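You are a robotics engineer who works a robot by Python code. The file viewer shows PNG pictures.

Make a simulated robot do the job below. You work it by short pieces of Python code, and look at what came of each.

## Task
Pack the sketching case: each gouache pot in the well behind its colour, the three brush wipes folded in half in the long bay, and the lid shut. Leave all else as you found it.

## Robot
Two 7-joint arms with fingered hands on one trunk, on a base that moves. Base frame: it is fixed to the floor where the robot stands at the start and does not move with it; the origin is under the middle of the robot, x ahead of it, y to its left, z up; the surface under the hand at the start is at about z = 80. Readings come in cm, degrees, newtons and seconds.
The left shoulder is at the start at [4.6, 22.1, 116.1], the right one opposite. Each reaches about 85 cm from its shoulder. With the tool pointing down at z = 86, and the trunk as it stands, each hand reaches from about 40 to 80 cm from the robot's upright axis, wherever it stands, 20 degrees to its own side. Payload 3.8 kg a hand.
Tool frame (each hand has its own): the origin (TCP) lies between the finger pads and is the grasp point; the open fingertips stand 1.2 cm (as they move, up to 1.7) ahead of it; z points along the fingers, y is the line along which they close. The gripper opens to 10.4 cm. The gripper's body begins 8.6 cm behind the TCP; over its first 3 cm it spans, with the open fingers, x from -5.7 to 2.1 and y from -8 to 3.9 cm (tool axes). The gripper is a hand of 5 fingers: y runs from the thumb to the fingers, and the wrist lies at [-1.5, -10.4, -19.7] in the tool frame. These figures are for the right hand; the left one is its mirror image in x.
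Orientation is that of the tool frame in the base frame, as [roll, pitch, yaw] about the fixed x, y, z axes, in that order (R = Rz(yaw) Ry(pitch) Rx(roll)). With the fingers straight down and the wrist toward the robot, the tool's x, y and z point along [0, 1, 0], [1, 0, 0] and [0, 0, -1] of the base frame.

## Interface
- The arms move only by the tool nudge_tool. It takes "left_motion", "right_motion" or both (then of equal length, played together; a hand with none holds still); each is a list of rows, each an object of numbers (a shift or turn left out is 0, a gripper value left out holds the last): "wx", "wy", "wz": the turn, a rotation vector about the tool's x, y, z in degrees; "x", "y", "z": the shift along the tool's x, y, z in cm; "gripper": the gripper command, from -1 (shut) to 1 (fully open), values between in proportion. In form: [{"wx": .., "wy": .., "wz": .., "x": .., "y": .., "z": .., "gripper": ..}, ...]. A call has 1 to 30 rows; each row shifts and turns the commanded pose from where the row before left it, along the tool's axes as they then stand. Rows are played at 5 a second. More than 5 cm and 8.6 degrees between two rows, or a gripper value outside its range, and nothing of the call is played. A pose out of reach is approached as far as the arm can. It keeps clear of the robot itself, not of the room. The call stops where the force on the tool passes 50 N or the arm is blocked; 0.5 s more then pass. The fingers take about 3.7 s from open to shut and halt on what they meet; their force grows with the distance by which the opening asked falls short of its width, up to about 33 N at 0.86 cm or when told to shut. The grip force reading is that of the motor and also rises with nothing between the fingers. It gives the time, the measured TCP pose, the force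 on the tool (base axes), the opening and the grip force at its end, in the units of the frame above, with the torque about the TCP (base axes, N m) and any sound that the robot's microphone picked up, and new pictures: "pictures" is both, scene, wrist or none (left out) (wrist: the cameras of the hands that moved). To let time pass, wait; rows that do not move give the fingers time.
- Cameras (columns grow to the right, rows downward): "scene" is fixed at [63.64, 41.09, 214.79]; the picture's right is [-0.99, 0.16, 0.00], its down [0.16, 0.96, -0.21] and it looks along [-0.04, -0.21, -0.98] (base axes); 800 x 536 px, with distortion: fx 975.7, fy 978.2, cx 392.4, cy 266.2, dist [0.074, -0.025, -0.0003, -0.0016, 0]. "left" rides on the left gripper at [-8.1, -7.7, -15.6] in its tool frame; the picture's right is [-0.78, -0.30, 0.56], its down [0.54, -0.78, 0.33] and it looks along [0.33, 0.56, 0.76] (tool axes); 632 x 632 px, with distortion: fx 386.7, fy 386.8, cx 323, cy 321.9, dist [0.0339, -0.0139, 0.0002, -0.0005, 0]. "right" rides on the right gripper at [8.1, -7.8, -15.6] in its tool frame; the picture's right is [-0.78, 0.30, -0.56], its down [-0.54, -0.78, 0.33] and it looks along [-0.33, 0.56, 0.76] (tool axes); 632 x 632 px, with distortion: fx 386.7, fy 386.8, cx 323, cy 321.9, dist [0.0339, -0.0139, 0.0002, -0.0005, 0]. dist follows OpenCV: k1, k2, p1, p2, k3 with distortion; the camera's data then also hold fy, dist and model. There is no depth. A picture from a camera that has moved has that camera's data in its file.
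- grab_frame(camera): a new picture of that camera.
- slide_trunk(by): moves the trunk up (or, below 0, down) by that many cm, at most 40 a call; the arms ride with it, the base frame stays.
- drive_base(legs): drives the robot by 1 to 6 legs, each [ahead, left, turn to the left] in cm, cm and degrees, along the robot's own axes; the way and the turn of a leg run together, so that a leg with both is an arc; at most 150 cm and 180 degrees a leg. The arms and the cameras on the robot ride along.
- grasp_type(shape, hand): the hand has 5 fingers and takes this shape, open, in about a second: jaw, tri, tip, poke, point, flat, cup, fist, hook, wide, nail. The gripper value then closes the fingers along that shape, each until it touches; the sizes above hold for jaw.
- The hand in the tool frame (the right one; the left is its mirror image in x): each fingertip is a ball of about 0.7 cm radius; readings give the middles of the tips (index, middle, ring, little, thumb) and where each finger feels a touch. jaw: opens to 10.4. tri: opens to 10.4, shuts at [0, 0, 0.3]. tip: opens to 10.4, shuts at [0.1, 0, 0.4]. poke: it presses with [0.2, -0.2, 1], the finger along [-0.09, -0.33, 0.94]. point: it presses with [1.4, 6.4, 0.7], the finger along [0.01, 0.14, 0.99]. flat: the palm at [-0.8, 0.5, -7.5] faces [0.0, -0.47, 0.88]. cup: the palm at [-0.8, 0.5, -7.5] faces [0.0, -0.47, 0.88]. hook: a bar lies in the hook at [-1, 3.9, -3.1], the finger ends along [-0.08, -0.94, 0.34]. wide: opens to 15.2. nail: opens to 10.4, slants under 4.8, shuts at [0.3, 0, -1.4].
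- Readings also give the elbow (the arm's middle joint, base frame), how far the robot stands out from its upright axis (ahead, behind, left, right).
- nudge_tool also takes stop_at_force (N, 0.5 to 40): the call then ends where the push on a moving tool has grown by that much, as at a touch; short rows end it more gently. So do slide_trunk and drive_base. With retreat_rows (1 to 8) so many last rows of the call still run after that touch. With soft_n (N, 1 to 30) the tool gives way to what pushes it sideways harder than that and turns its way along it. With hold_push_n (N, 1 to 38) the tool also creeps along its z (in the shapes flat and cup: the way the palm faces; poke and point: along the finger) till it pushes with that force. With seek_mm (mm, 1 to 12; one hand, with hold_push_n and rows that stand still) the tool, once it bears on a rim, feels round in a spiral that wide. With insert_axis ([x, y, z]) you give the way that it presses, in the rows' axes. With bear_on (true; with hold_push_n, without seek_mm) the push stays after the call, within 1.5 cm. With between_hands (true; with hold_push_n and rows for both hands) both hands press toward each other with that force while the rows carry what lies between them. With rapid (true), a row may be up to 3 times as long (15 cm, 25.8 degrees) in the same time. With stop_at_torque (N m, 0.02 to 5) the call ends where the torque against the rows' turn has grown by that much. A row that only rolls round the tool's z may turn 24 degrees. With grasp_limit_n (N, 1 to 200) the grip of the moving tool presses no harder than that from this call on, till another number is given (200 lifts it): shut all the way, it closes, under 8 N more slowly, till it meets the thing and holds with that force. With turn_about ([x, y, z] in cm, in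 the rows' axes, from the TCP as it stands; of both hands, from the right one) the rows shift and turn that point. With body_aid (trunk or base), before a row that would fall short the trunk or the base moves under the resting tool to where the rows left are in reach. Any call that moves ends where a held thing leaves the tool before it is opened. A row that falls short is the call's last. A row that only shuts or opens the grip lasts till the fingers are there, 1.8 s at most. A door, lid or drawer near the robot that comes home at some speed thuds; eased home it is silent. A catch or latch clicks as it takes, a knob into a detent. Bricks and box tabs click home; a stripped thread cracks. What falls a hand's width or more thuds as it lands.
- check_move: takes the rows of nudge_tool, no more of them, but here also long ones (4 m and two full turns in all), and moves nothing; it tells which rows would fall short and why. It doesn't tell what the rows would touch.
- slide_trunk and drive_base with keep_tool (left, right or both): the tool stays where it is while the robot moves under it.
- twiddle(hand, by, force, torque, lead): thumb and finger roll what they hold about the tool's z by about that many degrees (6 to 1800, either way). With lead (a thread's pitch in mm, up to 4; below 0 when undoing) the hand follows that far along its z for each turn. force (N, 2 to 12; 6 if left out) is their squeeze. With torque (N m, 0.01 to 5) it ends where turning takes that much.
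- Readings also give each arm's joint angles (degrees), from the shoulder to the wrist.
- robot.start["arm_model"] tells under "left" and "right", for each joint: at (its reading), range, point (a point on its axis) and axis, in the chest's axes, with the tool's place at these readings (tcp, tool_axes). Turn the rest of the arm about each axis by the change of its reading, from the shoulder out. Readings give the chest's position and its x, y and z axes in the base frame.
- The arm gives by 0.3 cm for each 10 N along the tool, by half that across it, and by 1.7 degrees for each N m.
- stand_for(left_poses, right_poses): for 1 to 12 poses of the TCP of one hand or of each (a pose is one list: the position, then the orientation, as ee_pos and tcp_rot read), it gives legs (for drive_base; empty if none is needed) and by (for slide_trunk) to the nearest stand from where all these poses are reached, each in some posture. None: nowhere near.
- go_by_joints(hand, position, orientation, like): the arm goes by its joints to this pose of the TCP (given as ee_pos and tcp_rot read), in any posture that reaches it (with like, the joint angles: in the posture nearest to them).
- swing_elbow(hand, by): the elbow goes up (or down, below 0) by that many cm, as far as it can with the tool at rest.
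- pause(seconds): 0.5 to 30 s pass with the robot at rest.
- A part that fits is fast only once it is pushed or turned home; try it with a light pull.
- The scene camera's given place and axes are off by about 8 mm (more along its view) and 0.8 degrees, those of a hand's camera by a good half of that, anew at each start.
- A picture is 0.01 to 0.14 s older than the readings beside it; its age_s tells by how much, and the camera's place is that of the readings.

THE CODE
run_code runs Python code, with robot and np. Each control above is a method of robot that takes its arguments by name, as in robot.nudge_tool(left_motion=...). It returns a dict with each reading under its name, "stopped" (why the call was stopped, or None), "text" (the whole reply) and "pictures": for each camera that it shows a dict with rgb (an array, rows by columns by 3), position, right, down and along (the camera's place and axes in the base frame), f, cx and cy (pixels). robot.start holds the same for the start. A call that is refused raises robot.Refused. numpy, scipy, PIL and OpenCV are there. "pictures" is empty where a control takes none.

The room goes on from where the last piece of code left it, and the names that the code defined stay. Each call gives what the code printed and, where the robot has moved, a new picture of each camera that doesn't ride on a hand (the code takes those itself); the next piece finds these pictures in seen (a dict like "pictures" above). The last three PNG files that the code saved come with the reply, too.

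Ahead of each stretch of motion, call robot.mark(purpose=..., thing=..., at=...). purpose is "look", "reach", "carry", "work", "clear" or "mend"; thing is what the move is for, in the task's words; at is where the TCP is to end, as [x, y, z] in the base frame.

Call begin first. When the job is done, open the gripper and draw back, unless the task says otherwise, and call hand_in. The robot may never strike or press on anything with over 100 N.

Request:
begin()

```text
The code runs in /workdir/runs/start0.
t: 0.0
left_ee_pos: [36.0, 47.69, 112.69]
left_tcp_rot: [-179.8, 0.2, 90.5]
left_force: [0.0, 0.0, 0.0]
left_torque: [0.0, 0.0, 0.0]
left_opening: 10.38
left_grasp_force: 0.0
left_shape: jaw
left_fingertips: [[-0.65, 5.76, 0.33], [1.11, 5.94, 0.44], [2.92, 6.08, -0.05], [4.36, 5.69, -1.91], [-0.03, -5.91, 0.23]]
left_joint angles: [-20.5, 70.6, 71.1, 116.1, 84.8, -98.4, 8.2]
left_elbow: [2.19, 50.6, 109.39]
right_ee_pos: [46.37, 5.16, 117.41]
right_tcp_rot: [-179.9, -0.3, 90.4]
right_force: [0.0, 0.0, 0.0]
right_torque: [0.0, 0.0, 0.0]
right_opening: 10.38
right_grasp_force: 0.0
right_shape: jaw
right_fingertips: [[0.62, 5.74, 0.29], [-1.17, 5.96, 0.43], [-2.84, 5.95, 0.02], [-4.36, 5.64, -1.85], [-0.03, -5.91, 0.18]]
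right_joint angles: [120.6, 16.7, -78.8, 97.0, -102.0, 98.1, -102.1]
right_elbow: [30.81, -27.72, 128.0]
trunk travel left (down, up): [-23.8, 21.9]
robot x, y, heading: [-0.19, -0.22, -0.1]
stands out: [54.0, 32.0, 56.0, 34.0]
chest position: [0.67, 0.03, 116.56]
chest axes: [[0.992, -0.0001, -0.1263], [0.0, 1.0, -0.0001], [0.1263, 0.0001, 0.992]]
at 0 s; pictures: scene
```

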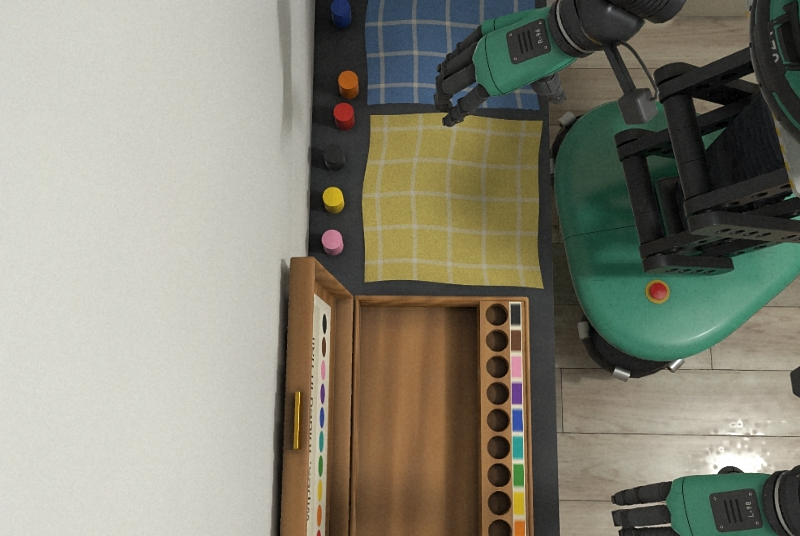

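```python
from PIL import Image
import json
print(robot.start.keys())
for c in ['scene','left','right']:
    r=robot.grab_frame(camera=c)
    p=r['pictures'][c]
    print(c,{k:v for k,v in p.items() if k!='rgb'})
    im=Image.fromarray(p['rgb'])
    im=im.resize((im.width*2,im.height*2),Image.LANCZOS)
    im.save(f'{c}0.png')
print(json.dumps(robot.start['arm_model'],default=str))
```

```text
dict_keys(['stopped', 'text', 't', 'left_ee_pos', 'left_tcp_rot', 'left_force', 'left_torque', 'left_opening', 'left_grasp_force', 'left_shape', 'left_fingertips', 'left_joint angles', 'left_elbow', 'right_ee_pos', 'right_tcp_rot', 'right_force', 'right_torque', 'right_opening', 'right_grasp_force', 'right_shape', 'right_fingertips', 'right_joint angles', 'right_elbow', 'trunk travel left (down, up)', 'robot x, y, heading', 'stands out', 'chest position', 'chest axes', 'pictures', 'arm_model'])
scene {'position': array([ 63.64,  41.09, 214.79]), 'right': array([-0.9864,  0.1643,  0.    ]), 'down': array([ 0.1604,  0.9634, -0.2147]), 'along': array([-0.0353, -0.2118, -0.9767]), 'f': 975.7, 'cx': 392.4, 'cy': 266.2, 'fy': 978.2, 'dist': array([ 0.074 , -0.025 , -0.0003, -0.0016,  0.    ]), 'model': 'radial', 'age_s': 0.022}
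left {'position': array([ 28.45,  39.52, 128.42]), 'right': array([-0.2907, -0.7794, -0.555 ]), 'down': array([-0.7822,  0.5276, -0.3314]), 'along': array([ 0.5511,  0.3378, -0.7631]), 'f': 386.7, 'cx': 323.0, 'cy': 321.9, 'fy': 386.8, 'dist': array([ 0.0339, -0.0139,  0.0002, -0.0005,  0.    ]), 'model': 'radial', 'age_s': 0.047}
right {'position': array([ 38.58,  13.15, 133.04]), 'right': array([ 0.3023, -0.7768,  0.5524]), 'down': array([-0.7723, -0.5393, -0.3357]), 'along': array([ 0.5588, -0.3251, -0.7629]), 'f': 386.7, 'cx': 323.0, 'cy': 321.9, 'fy': 386.8, 'dist': array([ 0.0339, -0.0139,  0.0002, -0.0005,  0.    ]), 'model': 'radial', 'age_s': 0.043}
{"left": {"at": [-20.5, 70.64, 71.11, 116.08, 84.75, -98.37, 8.16], "range": [[-66.0, 170.0], [-23.0, 147.0], [-147.0, 147.0], [2.0, 144.0], [-164.0, 164.0], [-115.0, 115.0], [-172.0, 172.0]], "point": [[3.97, 15.19, 0.03], [3.97, 22.09, 0.03], [2.96, 30.36, -2.69], [2.41, 50.57, -6.9], [9.24, 52.09, 1.46], [22.71, 49.12, 18.99], [26.53, 49.14, 15.03]], "axis": [[0.0, -1.0, -0.0001], [0.9367, 0.0001, -0.35], [0.116, -0.9435, 0.3104], [0.7794, -0.1072, -0.6173], [-0.604, 0.1332, -0.7858], [-0.0945, -0.9909, -0.0953], [-0.6949, -0.0029, 0.7191]], "slides": [false, false, false, false, false, false, false], "tcp": [35.5, 47.66, 0.69], "tool_axes": [[-0.0076, 1.0, -0.0033], [0.9925, 0.008, 0.1223], [0.1223, -0.0024, -0.9925]]}, "right": {"at": [120.61, 16.75, -78.82, 96.99, -102.04, 98.07, -102.12], "range": [[-66.0, 170.0], [-23.0, 147.0], [-147.0, 147.0], [2.0, 144.0], [-164.0, 164.0], [-115.0, 115.0], [-172.0, 172.0]], "point": [[3.98, -15.22, 0.02], [3.98, -22.13, 0.02], [11.2, -24.65, 4.29], [28.47, -27.76, 15.18], [31.39, -18.12, 19.34], [32.36, 3.46, 24.9], [36.19, 3.51, 20.96]], "axis": [[0.0, -1.0, -0.0001], [0.5093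, 0.0001, -0.8606], [0.8241, -0.2882, 0.4877], [-0.5477, -0.1857, 0.8158], [0.0432, 0.9675, 0.2493], [-0.7029, 0.2067, -0.6806], [0.6969, 0.0086, -0.7172]], "slides": [false, false, false, false, false, false, false], "tcp": [45.17, 5.14, 6.64], "tool_axes": [[-0.0083, 1.0, 0.0039], [0.9921, 0.0077, 0.125], [0.1249, 0.0049, -0.9922]]}}
at 0 s; pictures: scene0.png, left0.png, right0.png
```

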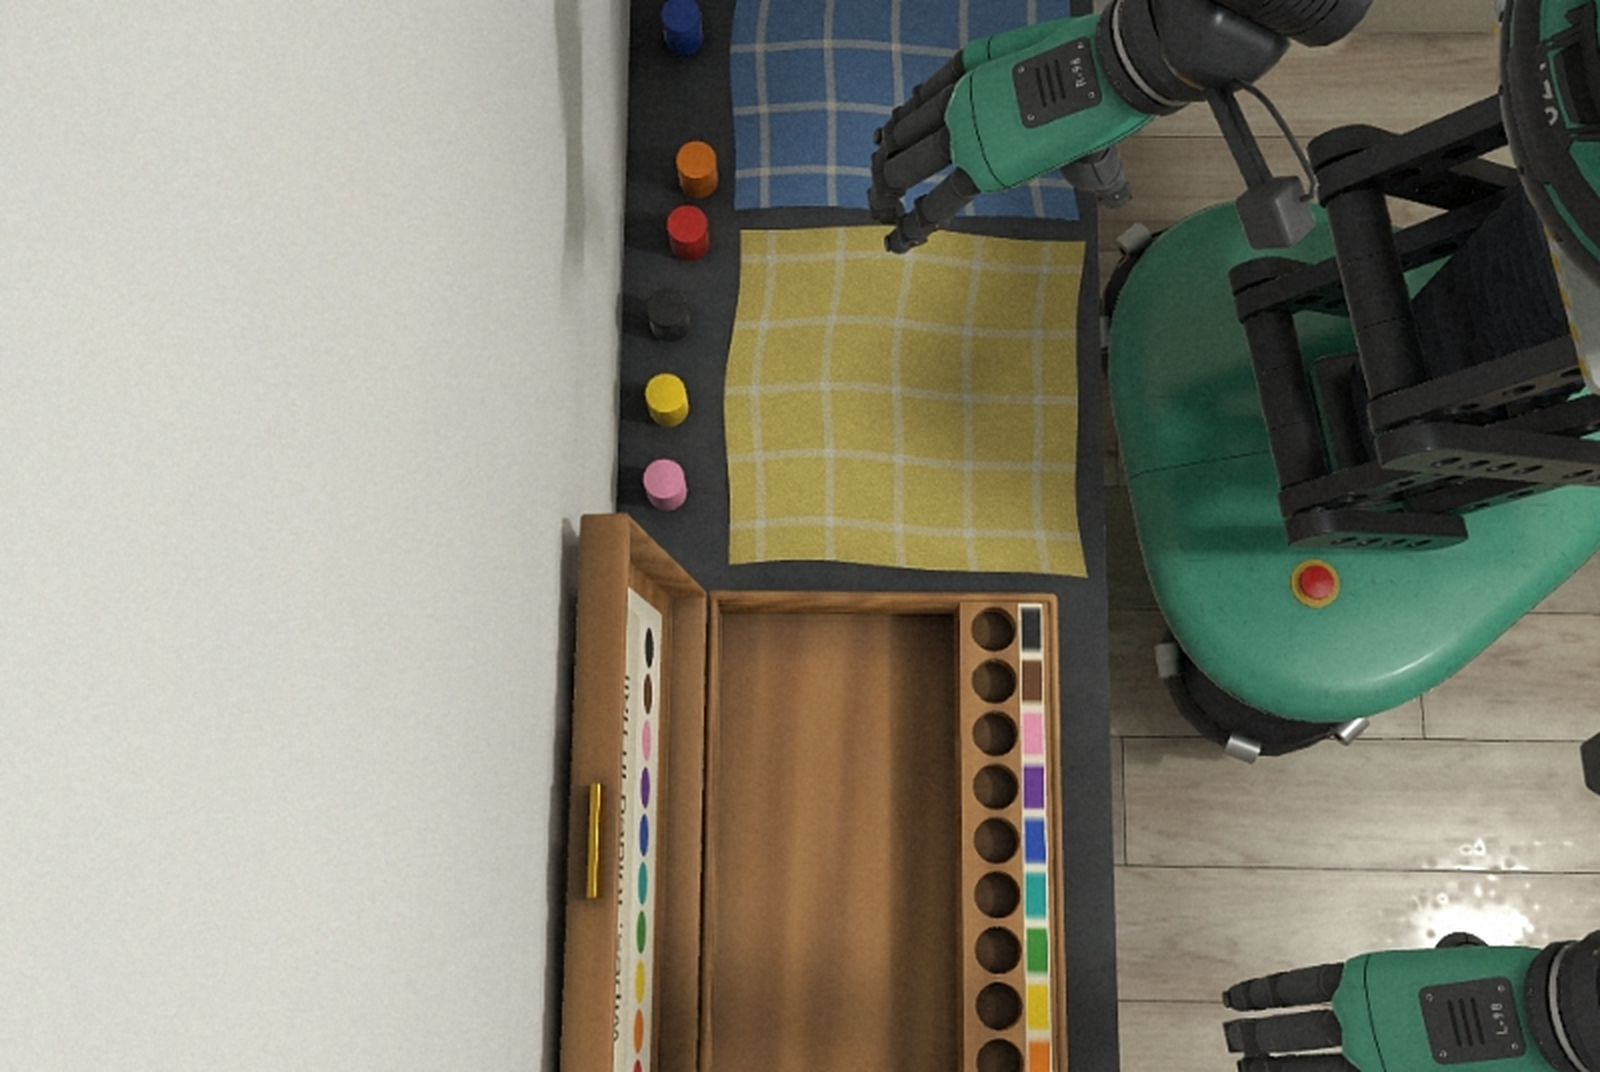

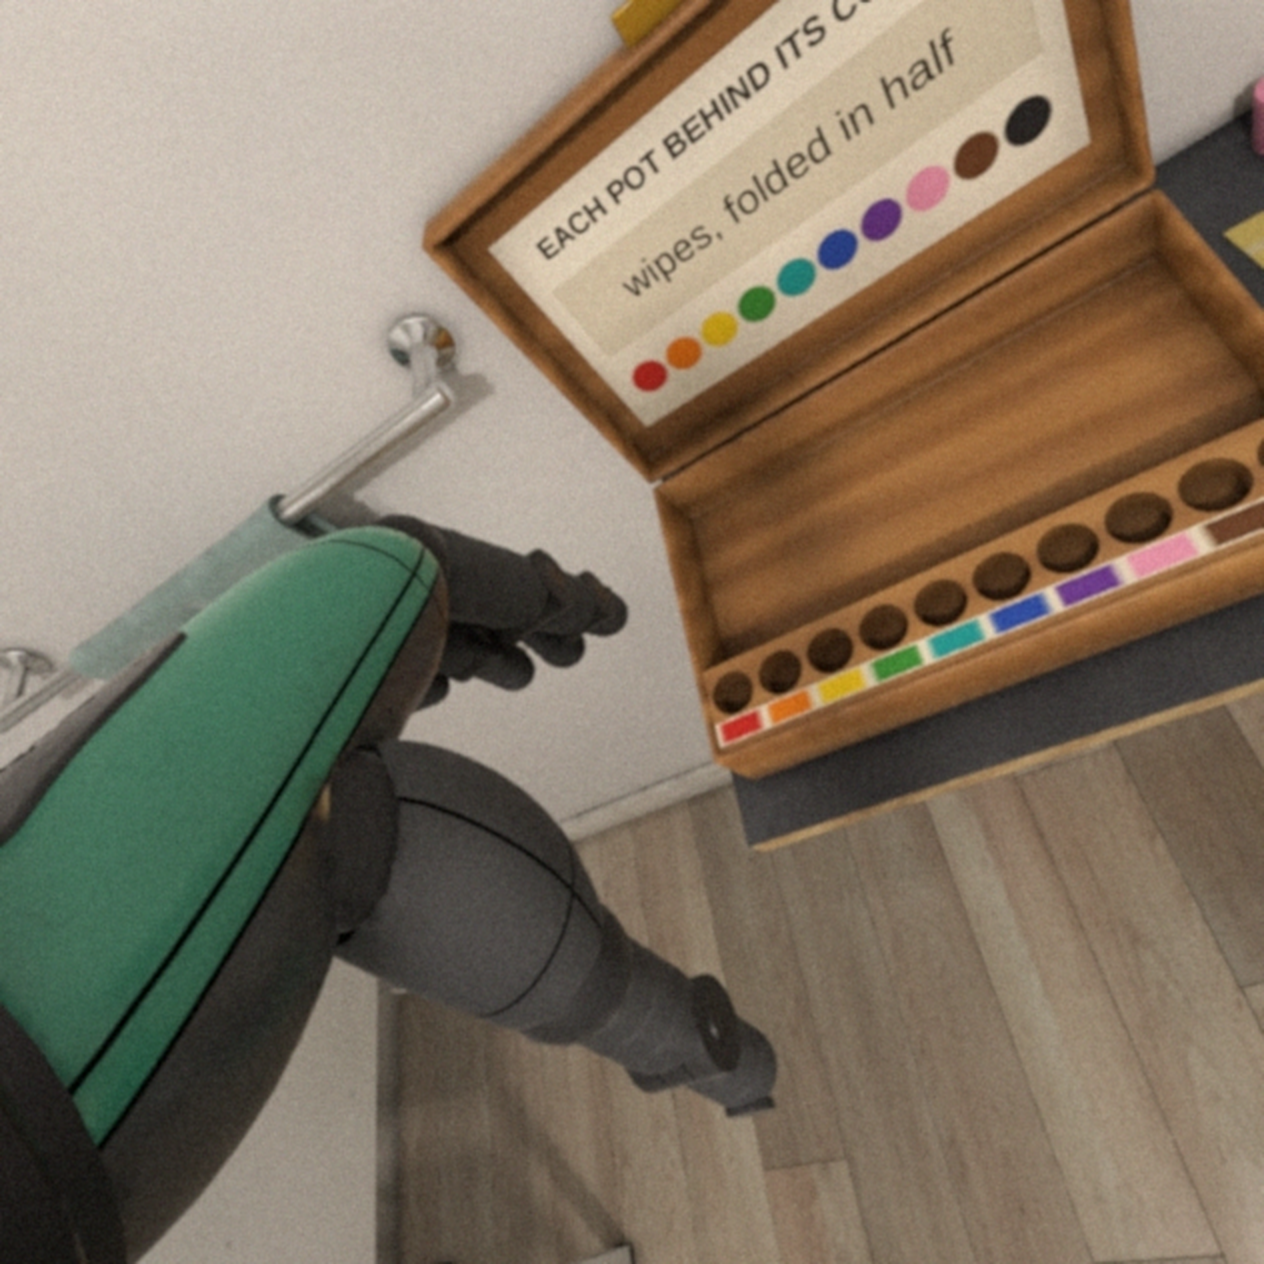

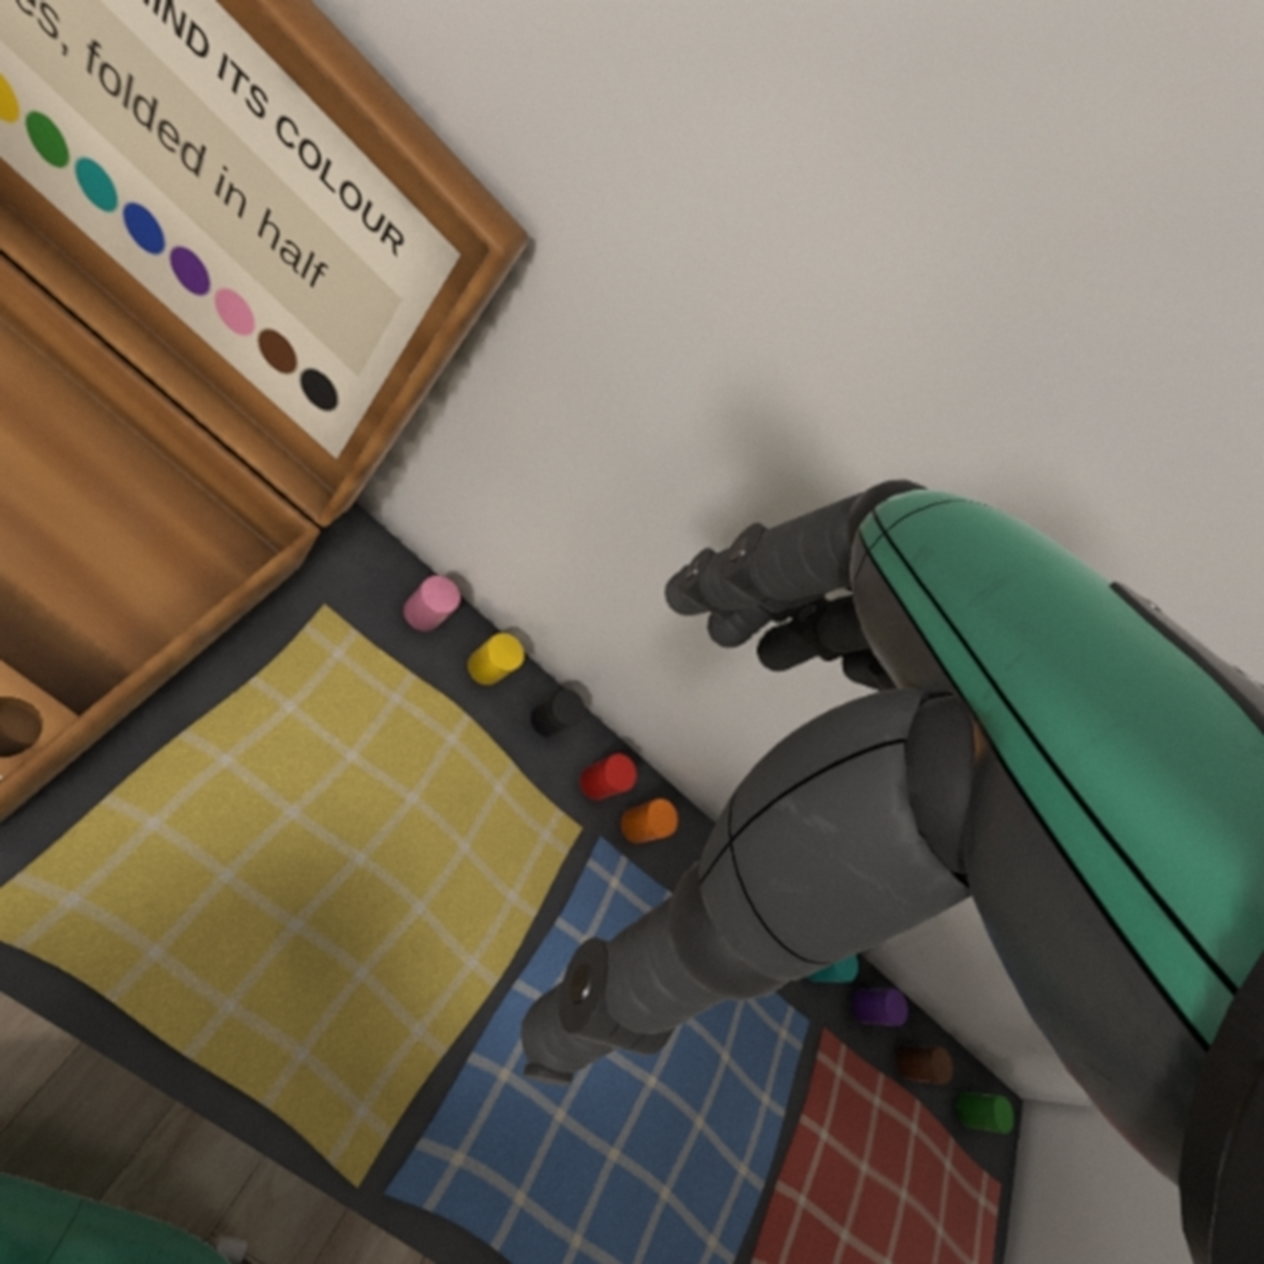

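```python
import cv2
from scipy.spatial.transform import Rotation as Rot
np.set_printoptions(precision=2,suppress=True,linewidth=160)
def Kof(p): return np.array([[p['f'],0,p['cx']],[0,p.get('fy',p['f']),p['cy']],[0,0,1.]])
def Rof(p):
    M=np.array([p['right'],p['down'],p['along']]).T
    U,_,Vt=np.linalg.svd(M); return U@Vt
def ray(p,u,v):
    n=cv2.undistortPoints(np.array([[[u,v]]],float),Kof(p),np.array(p['dist'],float))[0,0]
    d=Rof(p)@np.array([n[0],n[1],1.]); return np.array(p['position'],float),d/np.linalg.norm(d)
def onz(p,u,v,z):
    o,d=ray(p,u,v); return o+d*(z-o[2])/d[2]
def proj(p,X):
    X=np.atleast_2d(np.array(X,float)); c=(X-p['position'])@Rof(p)
    uv,_=cv2.projectPoints(c,np.zeros(3),np.zeros(3),Kof(p),np.array(p['dist'],float)); return uv[:,0]
def tri(*obs):
    A=np.zeros((3,3));b=np.zeros(3);rs=[]
    for p,u,v in obs:
        o,d=ray(p,u,v);M=np.eye(3)-np.outer(d,d);A+=M;b+=M@o;rs.append((o,M))
    X=np.linalg.solve(A,b); return X,[round(float(np.linalg.norm(M@(X-o))),2) for o,M in rs]
def grab(c): return robot.grab_frame(camera=c)['pictures'][c]
def crop(p,box,s,name,grid=0):
    im=Image.fromarray(p['rgb']).crop(box); im=im.resize((int(im.width*s),int(im.height*s)),Image.BICUBIC)
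    if grid:
        from PIL import ImageDraw
        d=ImageDraw.Draw(im)
        for x in range((box[0]//grid+1)*grid,box[2],grid):
            X=(x+.5-box[0])*s; d.line([(X,0),(X,8)],fill='red'); d.text((X+2,8),str(x),fill='red')
        for y in range((box[1]//grid+1)*grid,box[3],grid):
            Y=(y+.5-box[1])*s; d.line([(0,Y),(8,Y)],fill='red'); d.text((10,Y-4),str(y),fill='red')
    im.save(name)
def avg(c,n=6):
    ps=[grab(c) for i in range(n)]; p=dict(ps[-1]); p['rgb']=np.mean([q['rgb'].astype(float) for q in ps],0).round().astype(np.uint8); return p
S0=avg('scene');L0=avg('left');R0=avg('right')
h=lambda u,v:((u+.5)/2-.5,(v+.5)/2-.5)
pts={'pink':((664,479),(440,594)),'yellow':((665,394),(506,651)),'black':((667,308),(566,707)),'red':((687,226),(620,772)),'orange':((696,162),(663,817)),
'ycl_FL':((730,563),(325,604)),'ycl_FR':((741,231),(582,828)),'ycl_NR':((1085,242),(360,1188)),'bcl_FL':((736,209),(602,837)),'bcl_NL':((1079,220),(385,1193)),'caseFR':((708,592),(322,527)),'lidtopR':((627,515),(527,238))}
for k,(a,b) in pts.items(): print(k,tri((S0,*h(*a)),(R0,*h(*b))), onz(S0,*h(*a),80), onz(R0,*h(*b),80))
wl={'brown':((994,681),(1214,484)),'pink':((994,734),(1138,517)),'purple':((995,787),(1067,547)),'blue':((996,840),(1001,575)),'teal':((997,894),(940,601)),'green':((997,950),(883,626)),'yellow':((998,1005),(829,649)),'orange':((999,1061),(780,671)),'caseFR':((708,592),(1157,189))}
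for k,(a,b) in wl.items(): print(k,tri((S0,*h(*a)),(L0,*h(*b))))
crop(S0,(270,0,570,300),4,'a.png',20)
crop(S0,(270,236,570,536),4,'b.png',20)
```

```text
pink (array([66.42,  8.51, 86.44]), [0.28, 0.28]) [66.63  6.58 80.  ] [70.13  8.17 80.  ]
yellow (array([65.47,  2.65, 86.37]), [0.32, 0.32]) [65.61  0.4  80.  ] [69.03  1.58 80.  ]
black (array([64.44, -3.33, 86.05]), [0.49, 0.49]) [64.49 -5.96 80.  ] [67.66 -4.87 80.  ]
red (array([62.21, -9.05, 86.1 ]), [0.43, 0.43]) [ 62.09 -11.91  80.  ] [ 65.26 -11.4   80.  ]
orange (array([ 60.91, -13.62,  86.08]), [0.46, 0.46]) [ 60.66 -16.7   80.  ] [ 63.82 -16.51  80.  ]
ycl_FL (array([62.91, 14.2 , 83.24]), [0.19, 0.19]) [62.97 13.36 80.  ] [64.39 14.45 80.  ]
ycl_FR (array([58.43, -9.31, 82.79]), [0.47, 0.47]) [ 58.26 -10.89  80.  ] [ 59.51 -10.03  80.  ]
ycl_NR (array([35.32, -3.01, 87.4 ]), [0.3, 0.3]) [33.65 -5.91 80.  ] [34.79 -5.25 80.  ]
bcl_FL (array([ 58.53, -11.  ,  82.9 ]), [0.44, 0.44]) [ 58.35 -12.62  80.  ] [ 59.69 -11.89  80.  ]
bcl_NL (array([35.38, -4.63, 86.96]), [0.46, 0.46]) [33.76 -7.64 80.  ] [34.95 -6.76 80.  ]
caseFR (array([64.7 , 16.85, 88.3 ]), [0.11, 0.11]) [64.82 15.15 80.  ] [69.48 17.65 80.  ]
lidtopR (array([ 68.32,  15.88, 111.04]), [0.32, 0.32]) [69.61  8.74 80.  ] [110.7   19.03  80.  ]
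brown (array([47.29, 26.13, 86.79]), [0.71, 0.71])
pink (array([47.86, 29.5 , 86.77]), [0.64, 0.64])
purple (array([48.4 , 32.88, 86.91]), [0.61, 0.61])
blue (array([48.93, 36.22, 87.03]), [0.59, 0.59])
teal (array([49.47, 39.55, 87.1 ]), [0.56, 0.56])
green (array([50.08, 42.93, 86.97]), [0.52, 0.52])
yellow (array([50.62, 46.27, 87.05]), [0.53, 0.53])
orange (array([51.16, 49.58, 86.95]), [0.51, 0.51])
caseFR (array([65.06, 17.23, 86.38]), [0.89, 0.89])
at 0 s; pictures: a.png, b.png
```

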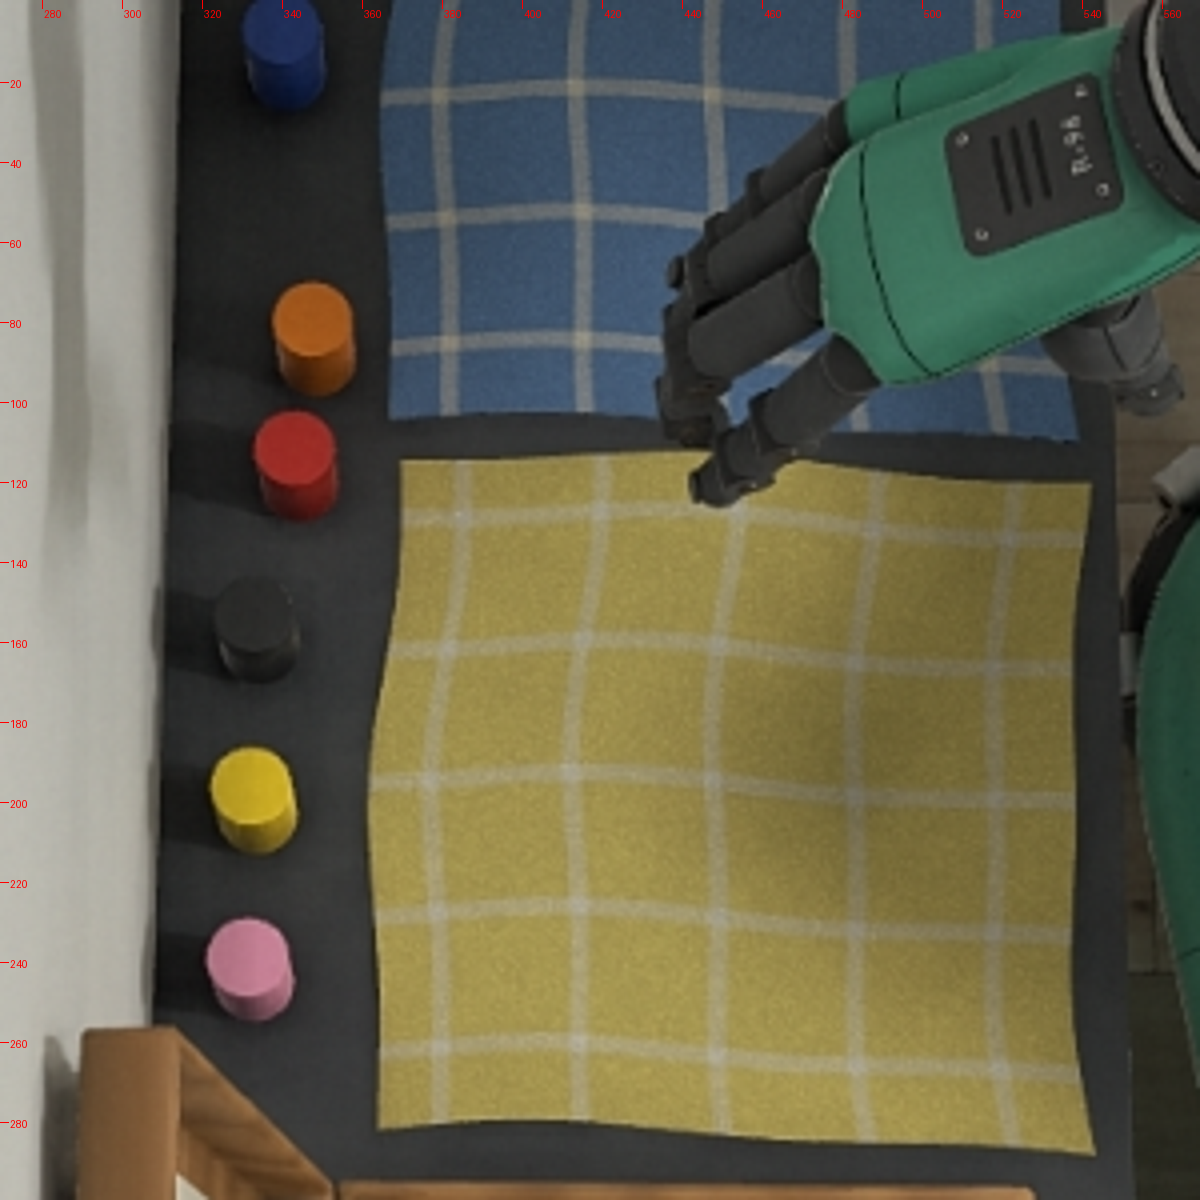

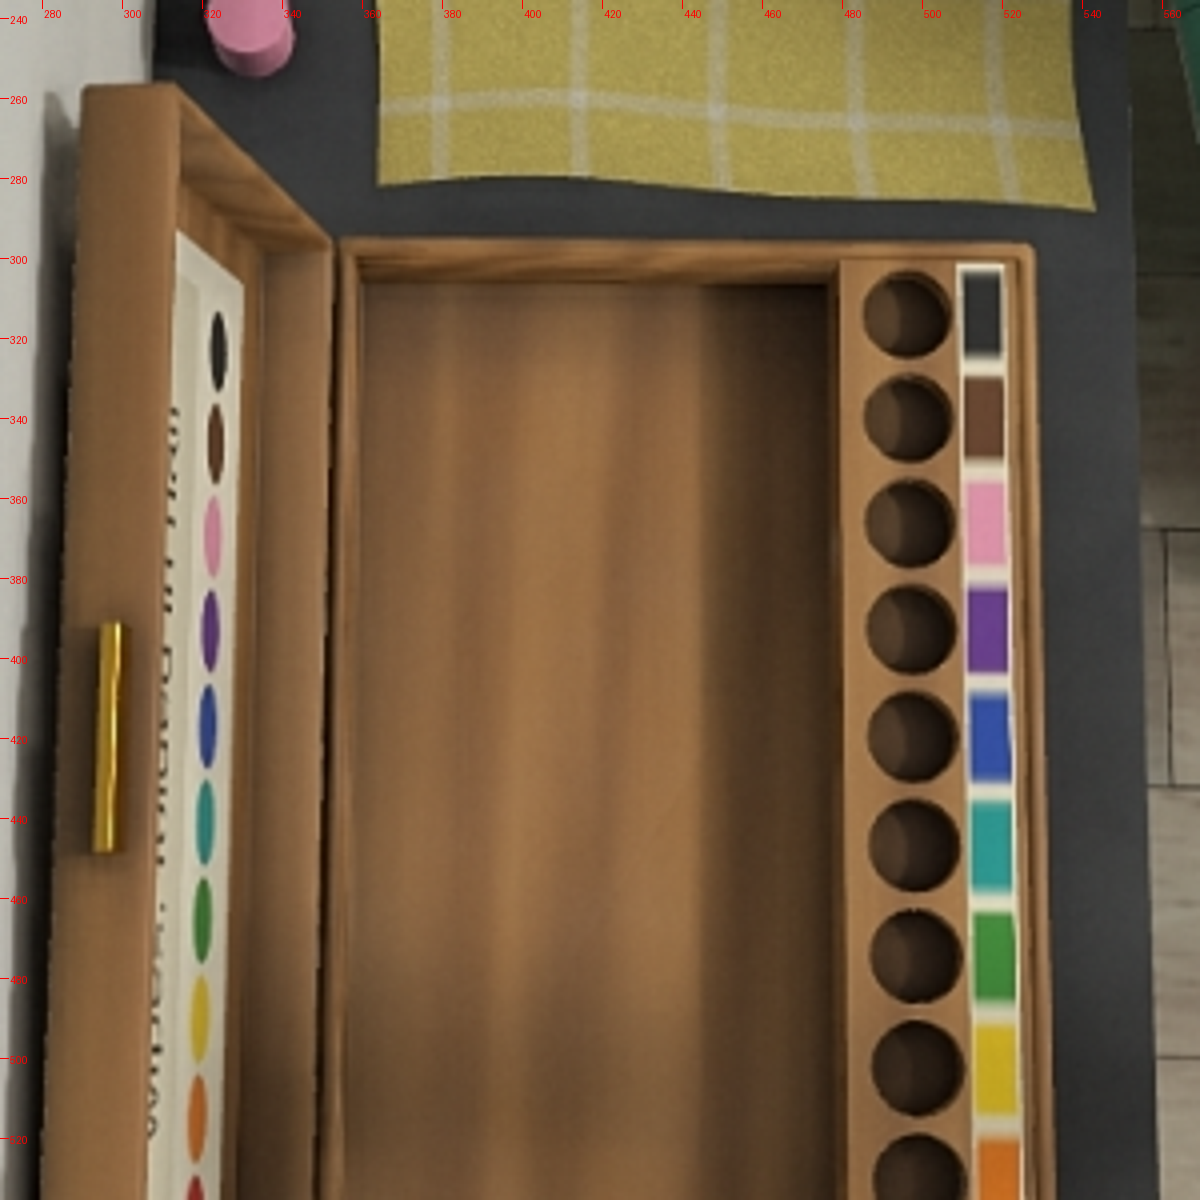

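```python
crop(R0,(0,240,360,600),3.5,'a.png',20)
crop(R0,(340,400,560,632),5,'b.png',20)
crop(L0,(290,0,632,440),3,'c.png',20)
```

```text
at 0 s; pictures: a.png, b.png, c.png
```

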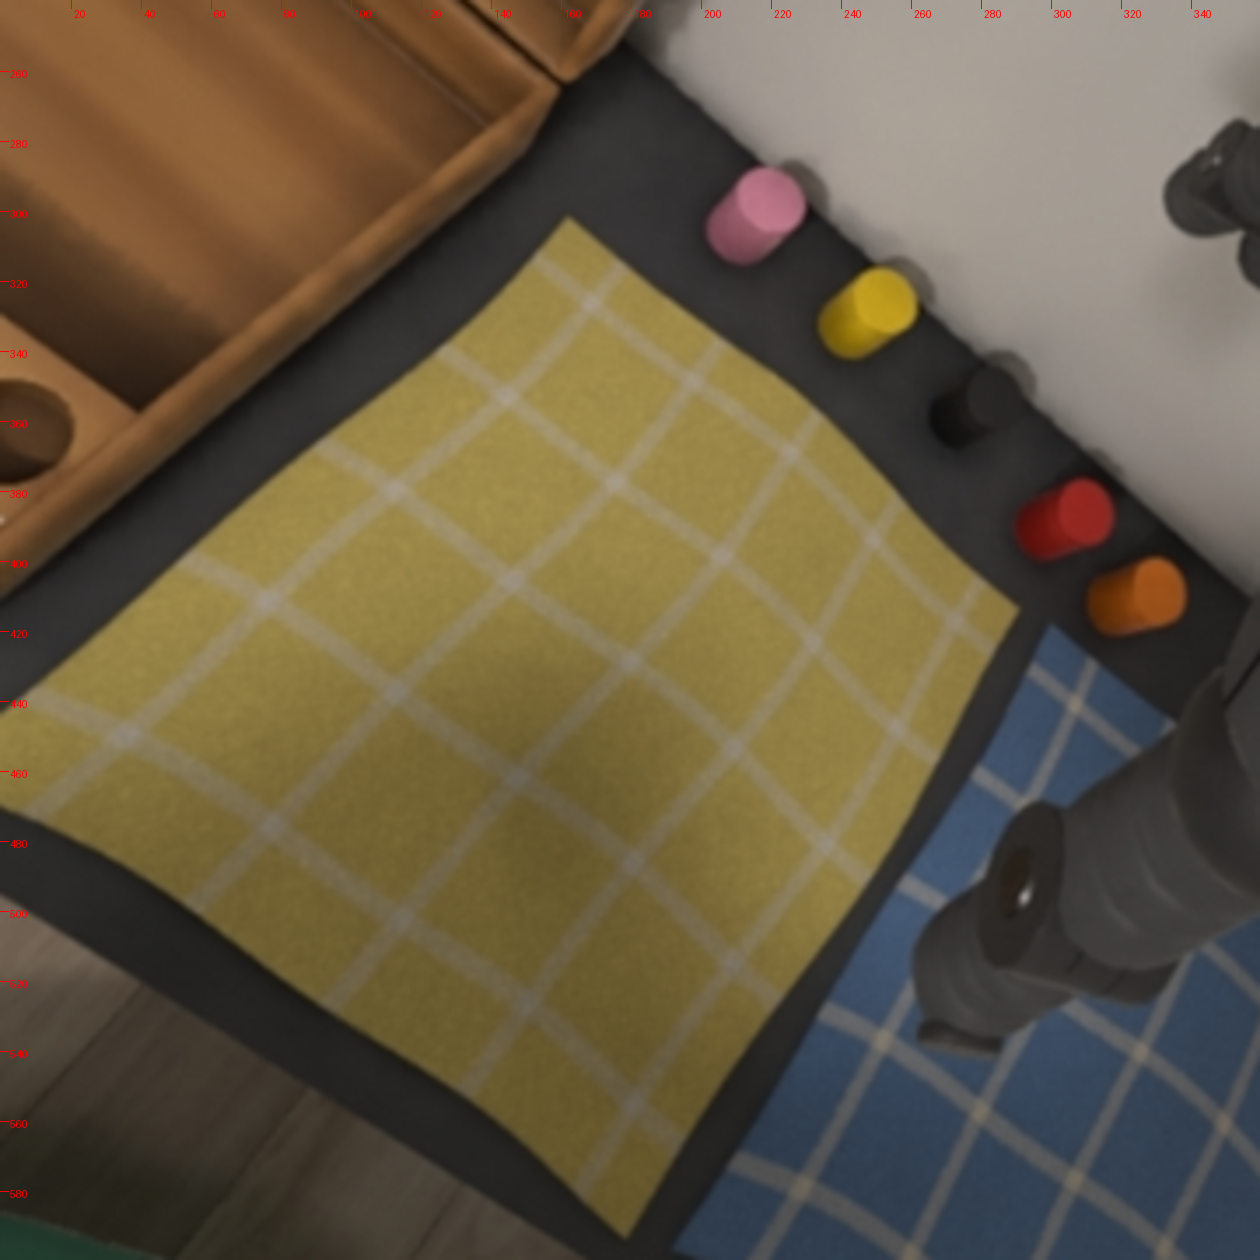

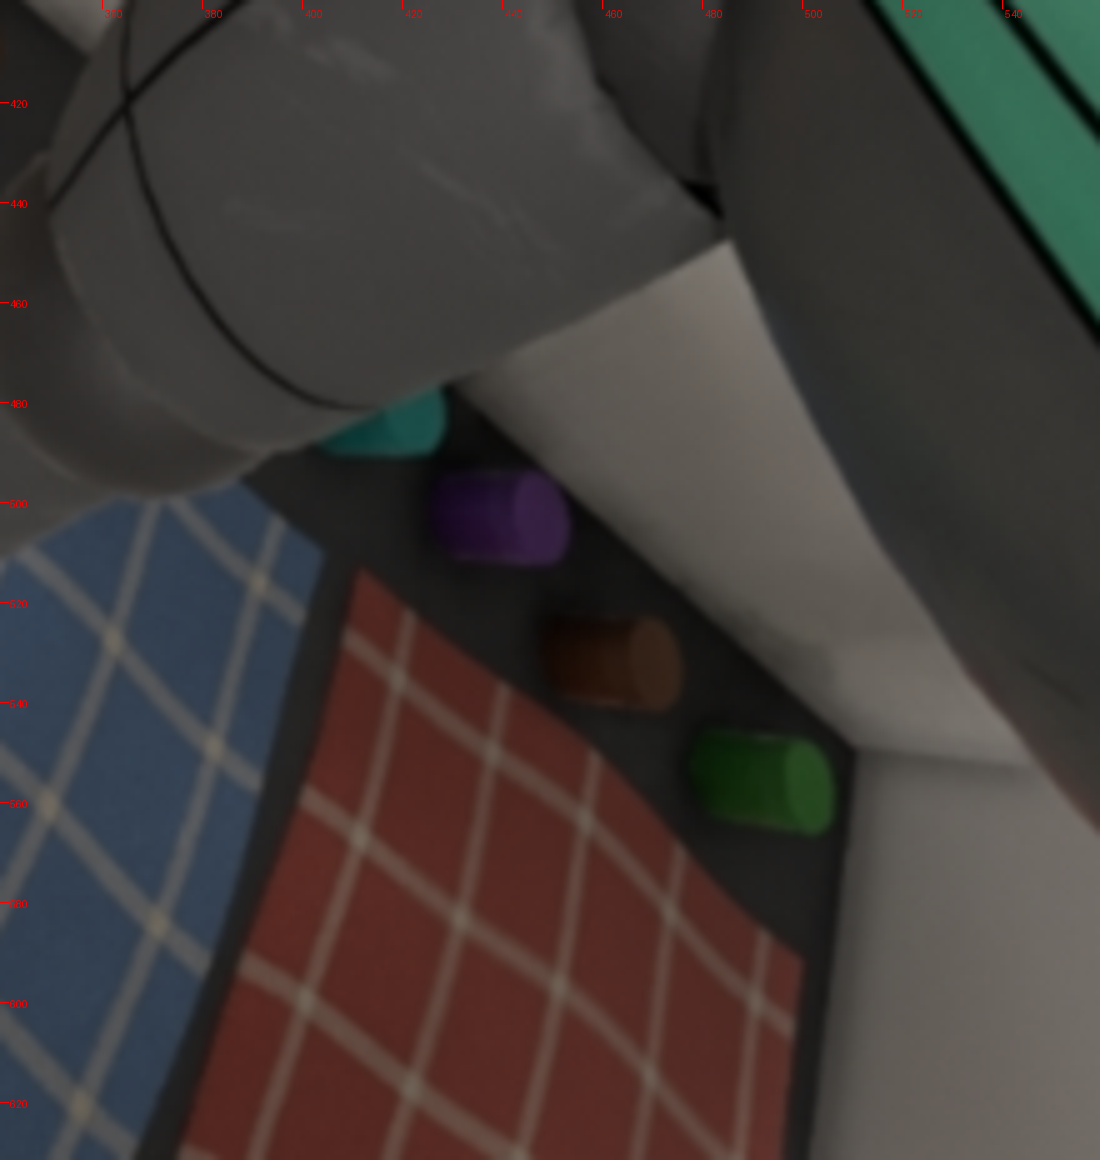

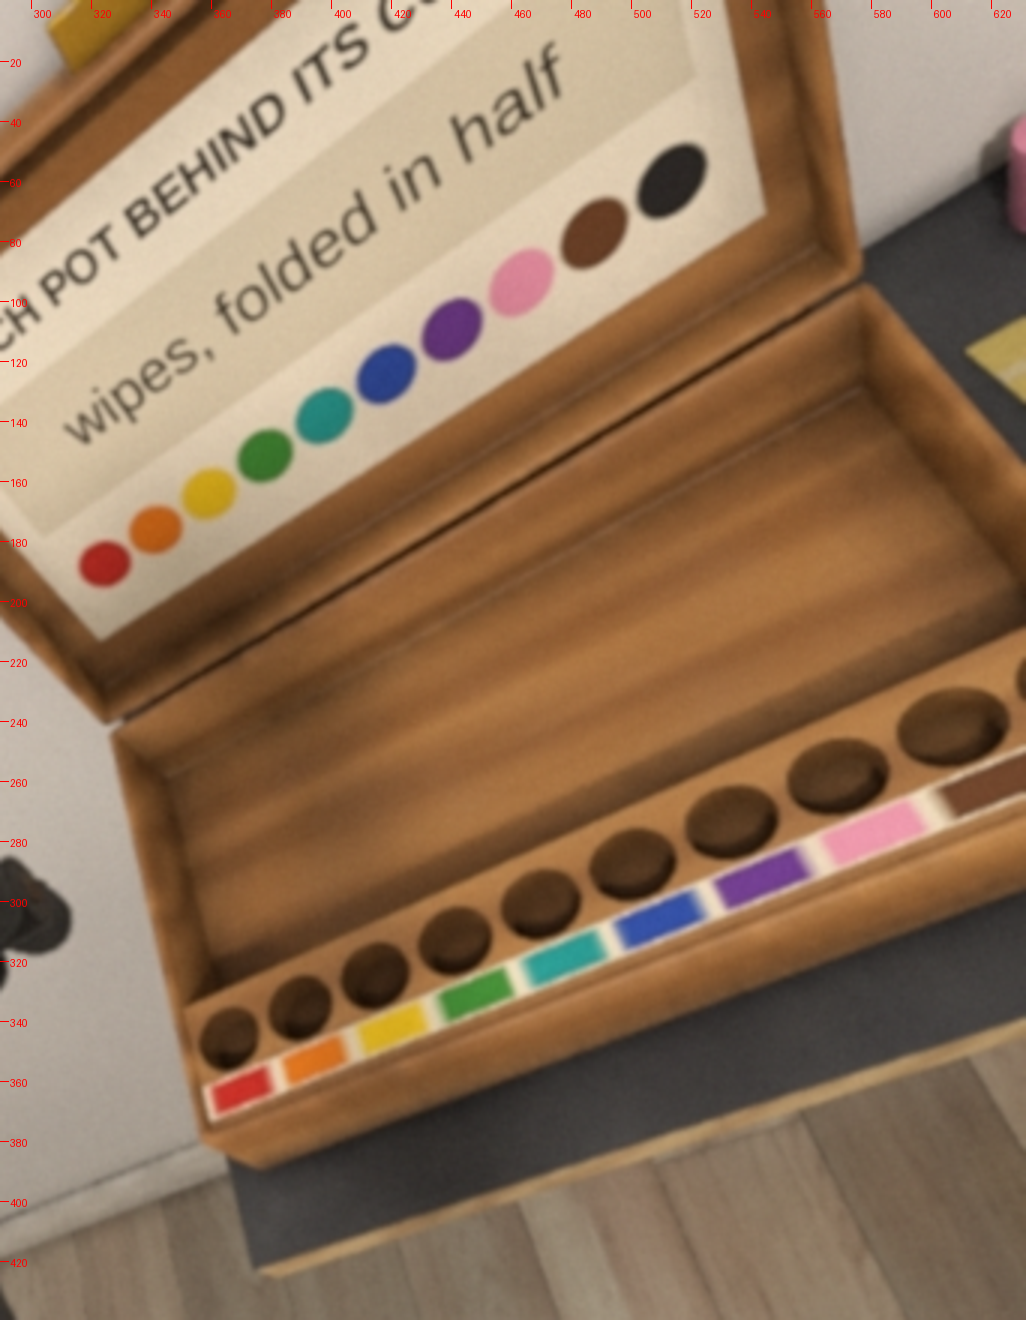

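```python
from scipy.optimize import least_squares
def cp(box,s): return lambda X,Y:((X+.5)/s-.5+box[0],(Y+.5)/s-.5+box[1])
sa=cp((270,0),4);sb=cp((270,236),4);ra=cp((0,240),3.5);lc=cp((290,0),3);rb=cp((340,400),5)
obs=[] # cam,name,u,v
G=[[(461,514),(601,510),(738,510),(875,529),(1013,539)],[(447,649),(584,639),(718,647),(854,663),(998,668)],[(430,781),(571,772),(711,779),(854,796),(996,801)],[(436,914),(579,905),(719,917),(857,929),(997,933)],[(441,1050),(579,1042),(718,1055),(858,1064),(1002,1069)]]
H=[[(592,303),(693,381),(793,454),(874,539),(957,622)],[(508,397),(614,483),(722,557),(813,642),(898,730)],[(396,489),(512,581),(630,662),(734,749),(827,844)],[(268,600),(396,692),(518,777),(633,862),(735,963)],[(124,738),(272,827),(403,918),(528,1006),(635,1105)]]
for i in range(5):
    for j in range(5):
        if (i,j)==(0,2): continue
        obs+= [('S',f'c{i}{j}',*sa(*G[i][j])),('R',f'c{i}{j}',*ra(*H[j][4-i]))]
for n,a,b in [('cFR',(401,461),(1020,608)),('cNR',(1091,484),(626,1240)),('cFL',(378,1130),(568,216)),('cbFL',(388,418),(1051,623)),('ppink',(248,954),(772,199)),('pyellow',(251,785),(886,301)),('pred',(294,448),(1086,512)),('porange',(312,319),(1161,591))]:
    obs+=[('S',n,*sa(*a)),('R',n,*ra(*b))]
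obs+=[('L','cFL',*lc(965,351))]
COL=['black','brown','pink','purple','blue','teal','green','yellow','orange','red']
for c,a in zip(COL,[(218,351),(216,444),(213,536),(211,630),(208,726),(205,822),(202,920),(200,1019),(197,1118)]): obs.append(('S','d'+c,*sb(*a)))
for c,a in zip(COL[:9],[(672,180),(594,233),(521,282),(452,329),(386,374),(324,415),(265,455),(208,493),(155,529)]): obs.append(('L','d'+c,*lc(*a)))
for c,a in zip(COL,[(319,389),(277,351),(234,311),(190,270),(143,227),(96,184),(47,139)]): obs.append(('R','d'+c,*h(*a)))
for c,a in zip(COL,[(907,314),(908,418),(910,523),(911,629),(913,736),(914,845),(916,956),(917,1068)]): obs.append(('S','w'+c,*sb(*a)))
for c,a in zip(COL[1:],[(953,726),(838,776),(731,821),(632,863),(541,903),(455,940),(376,975),(300,1007),(229,1038)]): obs.append(('L','w'+c,*lc(*a)))
cams={'S':S0,'L':L0,'R':R0}
def adj(p,d):
    q=dict(p);R=Rot.from_rotvec(np.radians(d[3:])).as_matrix()@Rof(p)
    q['position']=np.array(p['position'])+d[:3];q['right'],q['down'],q['along']=R.T;return q
names=sorted({o[1] for o in obs})
X0=[]
for n in names:
    oo=[(cams[c],u,v) for c,m,u,v in obs if m==n]
    X0.append(tri(*oo)[0] if len(oo)>1 else onz(*oo[0],86))
X0=np.array(X0)
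def res(x):
    cs={k:adj(cams[k],x[6*i:6*i+6]) for i,k in enumerate('SLR')}
    X=dict(zip(names,x[22:].reshape(-1,3)));r=[]
    for c,n,u,v in obs: r+=list((proj(cs[c],X[n])[0]-(u,v))/0.4)
    r+=list(x[0:6]/np.array([.5,.5,.8,.5,.5,.5]))+list(x[6:12]/.35)+list(x[12:18]/.35)
    for n in names:
        k={'c':18,'p':19,'w':20,'d':21}[n[0]]; r.append((X[n][2]-x[k])/0.05)
    return np.array(r)
sol=least_squares(res,np.r_[np.zeros(18),81,85,86,92,X0.ravel()])
x=sol.x;print(x[:18].reshape(3,6),x[18:22],np.sqrt(np.mean(sol.fun**2)))
cov=np.linalg.inv(sol.jac.T@sol.jac);print(np.sqrt(np.diag(cov))[:25])
XX=dict(zip(names,x[22:].reshape(-1,3)))
for n in names:
    if n[0]!='c' or len(n)>3 or not n[1].isdigit(): print(n,XX[n])
Sc,Lc,Rc=[adj(cams[k],x[6*i:6*i+6]) for i,k in enumerate('SLR')]
dS=x[:6].copy()
```

```text
[[ 0.15  0.8  -0.08 -0.11 -0.28  0.46]
 [ 0.01 -0.43  0.16 -0.02 -0.05 -0.69]
 [-0.08  0.04 -0.15 -0.57 -0.14  0.26]] [80.54 84.36 85.77 92.42] 0.4004199401928204
[0.39 0.35 0.69 0.15 0.19 0.22 0.28 0.26 0.26 0.17 0.27 0.22 0.26 0.27 0.26 0.16 0.23 0.22 0.56 0.53 0.5  0.47 0.37 0.42 0.56]
cFL [64.13 14.12 80.56]
cFR [ 59.57 -10.24  80.55]
cNR [34.93 -5.42 80.54]
cbFL [ 59.75 -11.94  80.54]
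dblack [69.88 21.04 92.42]
dblue [71.83 32.61 92.43]
dbrown [70.35 23.95 92.41]
dgreen [72.81 38.35 92.42]
dorange [73.77 44.1  92.43]
dpink [70.85 26.82 92.42]
dpurple [71.34 29.69 92.43]
dteal [72.32 35.47 92.43]
dyellow [73.29 41.25 92.44]
porange [ 61.98 -14.53  84.35]
ppink [67.62  8.18 84.37]
pred [63.31 -9.83 84.35]
pyellow [66.61  2.17 84.35]
wblack [47.28 22.3  85.77]
wblue [49.62 36.02 85.79]
wbrown [47.86 25.74 85.77]
wgreen [50.77 42.87 85.78]
worange [51.95 49.71 85.77]
wpink [48.43 29.18 85.77]
wpurple [49.04 32.6  85.78]
wred [52.52 53.15 85.77]
wteal [50.19 39.43 85.77]
wyellow [51.35 46.28 85.76]
at 0 s; pictures: none, as the robot has not moved
```

```python
W=np.array([XX['w'+c] for c in COL]); d=W[-1]-W[0]; TH=np.degrees(np.arctan2(-d[0],d[1])); print(TH,np.linalg.norm(d)/9)
RT=Rot.from_euler('z',TH,degrees=True).as_matrix()
T=lambda p:np.array(p,float)@RT   # base -> table frame
B=lambda p:RT@np.array(p,float)
zt=80.4
print('wells',T(W)[[0,-1]])
for n in ['ppink','pyellow','pred','porange','cFL','cFR','cNR','cbFL']: print(n,T(XX[n]))
print('black',T(onz(Sc,*sa(255,614),84.35)),'blue',T(onz(Sc,*sa(283,32),84.35)))
for n,a in dict(teal=(418,415),purple=(541,517),brown=(657,664),green=(810,786)).items(): print(n,T(onz(Rc,*rb(*a),84.35)))
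print('wall S',[T(onz(Sc,*sa(*a),zt)) for a in [(181,50),(167,500),(154,1000)]])
print('wall R',[T(onz(Rc,*ra(*a),zt)) for a in [(630,45),(1250,598)]],[T(onz(Rc,*rb(*a),zt)) for a in [(460,385),(855,748),(810,1150)]])
print('front S',[T(onz(Sc,*sa(*a),zt)) for a in [(1116,450),(1131,1100)]],T(onz(Sc,*sb(1159,1190),zt)), T(onz(Lc,*lc(255,1268),zt)))
print('red cloth',[T(onz(Rc,*rb(*a),zt)) for a in [(361,568),(803,960),(323,552)]])
print('yel NL',T(onz(Sc,*sa(1096,1156),zt)))
for n,(a,b) in {'case FR top':(sb(340,238),lc(868,283)),'bay FR floor':(sb(365,284),lc(862,386))}.items(): print(n,T(tri((Sc,*a),(Lc,*b))[0]))
print('caseFR S-R',T(tri((Sc,*sb(340,238)),(Rc,*ra(560,88)))[0]))
print('lid top R front',T(tri((Sc,*sb(178,86)),(Rc,*h(527,238)))[0]))
print('rack back R',T(tri((Sc,*sb(840,261)),(Rc,*ra(140,413)))[0]))
for z in (85.8,86.3): print('case NR',T(onz(Sc,*sb(1036,245),z)),'NL',T(onz(Lc,*lc(200,1138),z)),'FL',T(onz(Lc,*lc(110,733),z)))
print('lid top back',T(onz(Sc,*sb(82,88),108.3)))
print('handle',[T(onz(Sc,*sb(*a),110)) for a in [(104,622),(124,622),(94,852),(114,852)]])
print('handle tri',T(tri((Sc,*sb(114,852)),(Lc,*lc(48,32)))[0]))
print('pot dia',np.linalg.norm(onz(Sc,*sa(208,954),84.35)-onz(Sc,*sa(289,954),84.35)),'well dia',np.linalg.norm(onz(Sc,*sb(868,736),85.8)-onz(Sc,*sb(959,736),85.8)))
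print('well floor',[T(onz(Sc,*sb(910,736),z)) for z in (81,82,83)])
crop(S0,(460,290,550,400),10,'a.png',10)
```

```text
-9.634268610269176 3.47667599809055
wells [[42.88 29.9  85.77]
 [42.88 61.19 85.77]]
ppink [65.29 19.38 84.37]
pyellow [65.31 13.29 84.35]
pred [64.06  0.9  84.35]
porange [63.54 -3.95 84.35]
cFL [60.87 24.66 80.56]
cFR [60.44 -0.13 80.55]
cNR [35.34  0.5  80.54]
cbFL [60.9  -1.77 80.54]
black [65.33  7.07 84.35] blue [ 64.8  -14.91  84.35]
teal [ 64.5  -25.08  84.35]
purple [ 64.71 -31.38  84.35]
brown [ 63.43 -38.03  84.35]
green [ 63.82 -46.5   84.35]
wall S [array([ 68.85, -16.17,  80.4 ]), array([68.91,  1.41, 80.4 ]), array([68.85, 20.03, 80.4 ])]
wall R [array([68.8 , 28.06, 80.4 ]), array([ 68.8 , -10.34,  80.4 ])] [array([ 68.97, -30.19,  80.4 ]), array([ 68.71, -54.14,  80.4 ]), array([ 55.24, -54.42,  80.4 ])]
front S [array([34.43, -0.81, 80.4 ]), array([34.43, 23.29, 80.4 ])] [34.44 58.09 80.4 ] [34.53 64.92 80.4 ]
red cloth [array([ 60.91, -28.17,  80.4 ]), array([ 60.49, -52.76,  80.4 ]), array([ 60.45, -26.44,  80.4 ])]
yel NL [35.7 25.3 80.4]
case FR top [61.89 27.53 85.83]
bay FR floor [61.2  28.29 81.45]
caseFR S-R [61.89 27.56 86.04]
lid top R front [ 65.51  27.46 110.19]
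rack back R [45.15 28.11 85.83]
case NR [38.54 27.52 85.8 ] NL [39.05 63.6  85.8 ] FL [61.99 63.56 85.8 ]
case NR [38.61 27.62 86.3 ] NL [38.84 63.37 86.3 ] FL [61.52 63.32 86.3 ]
lid top back [ 68.14  27.61 108.3 ]
handle [array([ 66.85,  42.57, 110.  ]), array([ 66.32,  42.56, 110.  ]), array([ 66.9 ,  48.56, 110.  ]), array([ 66.38,  48.56, 110.  ])]
handle tri [ 66.33  48.57 110.51]
pot dia 2.7860642435893257 well dia 2.962763677665582
well floor [array([42.49, 43.5 , 81.  ]), array([42.59, 43.56, 82.  ]), array([42.69, 43.63, 83.  ])]
at 0 s; pictures: a.png
```

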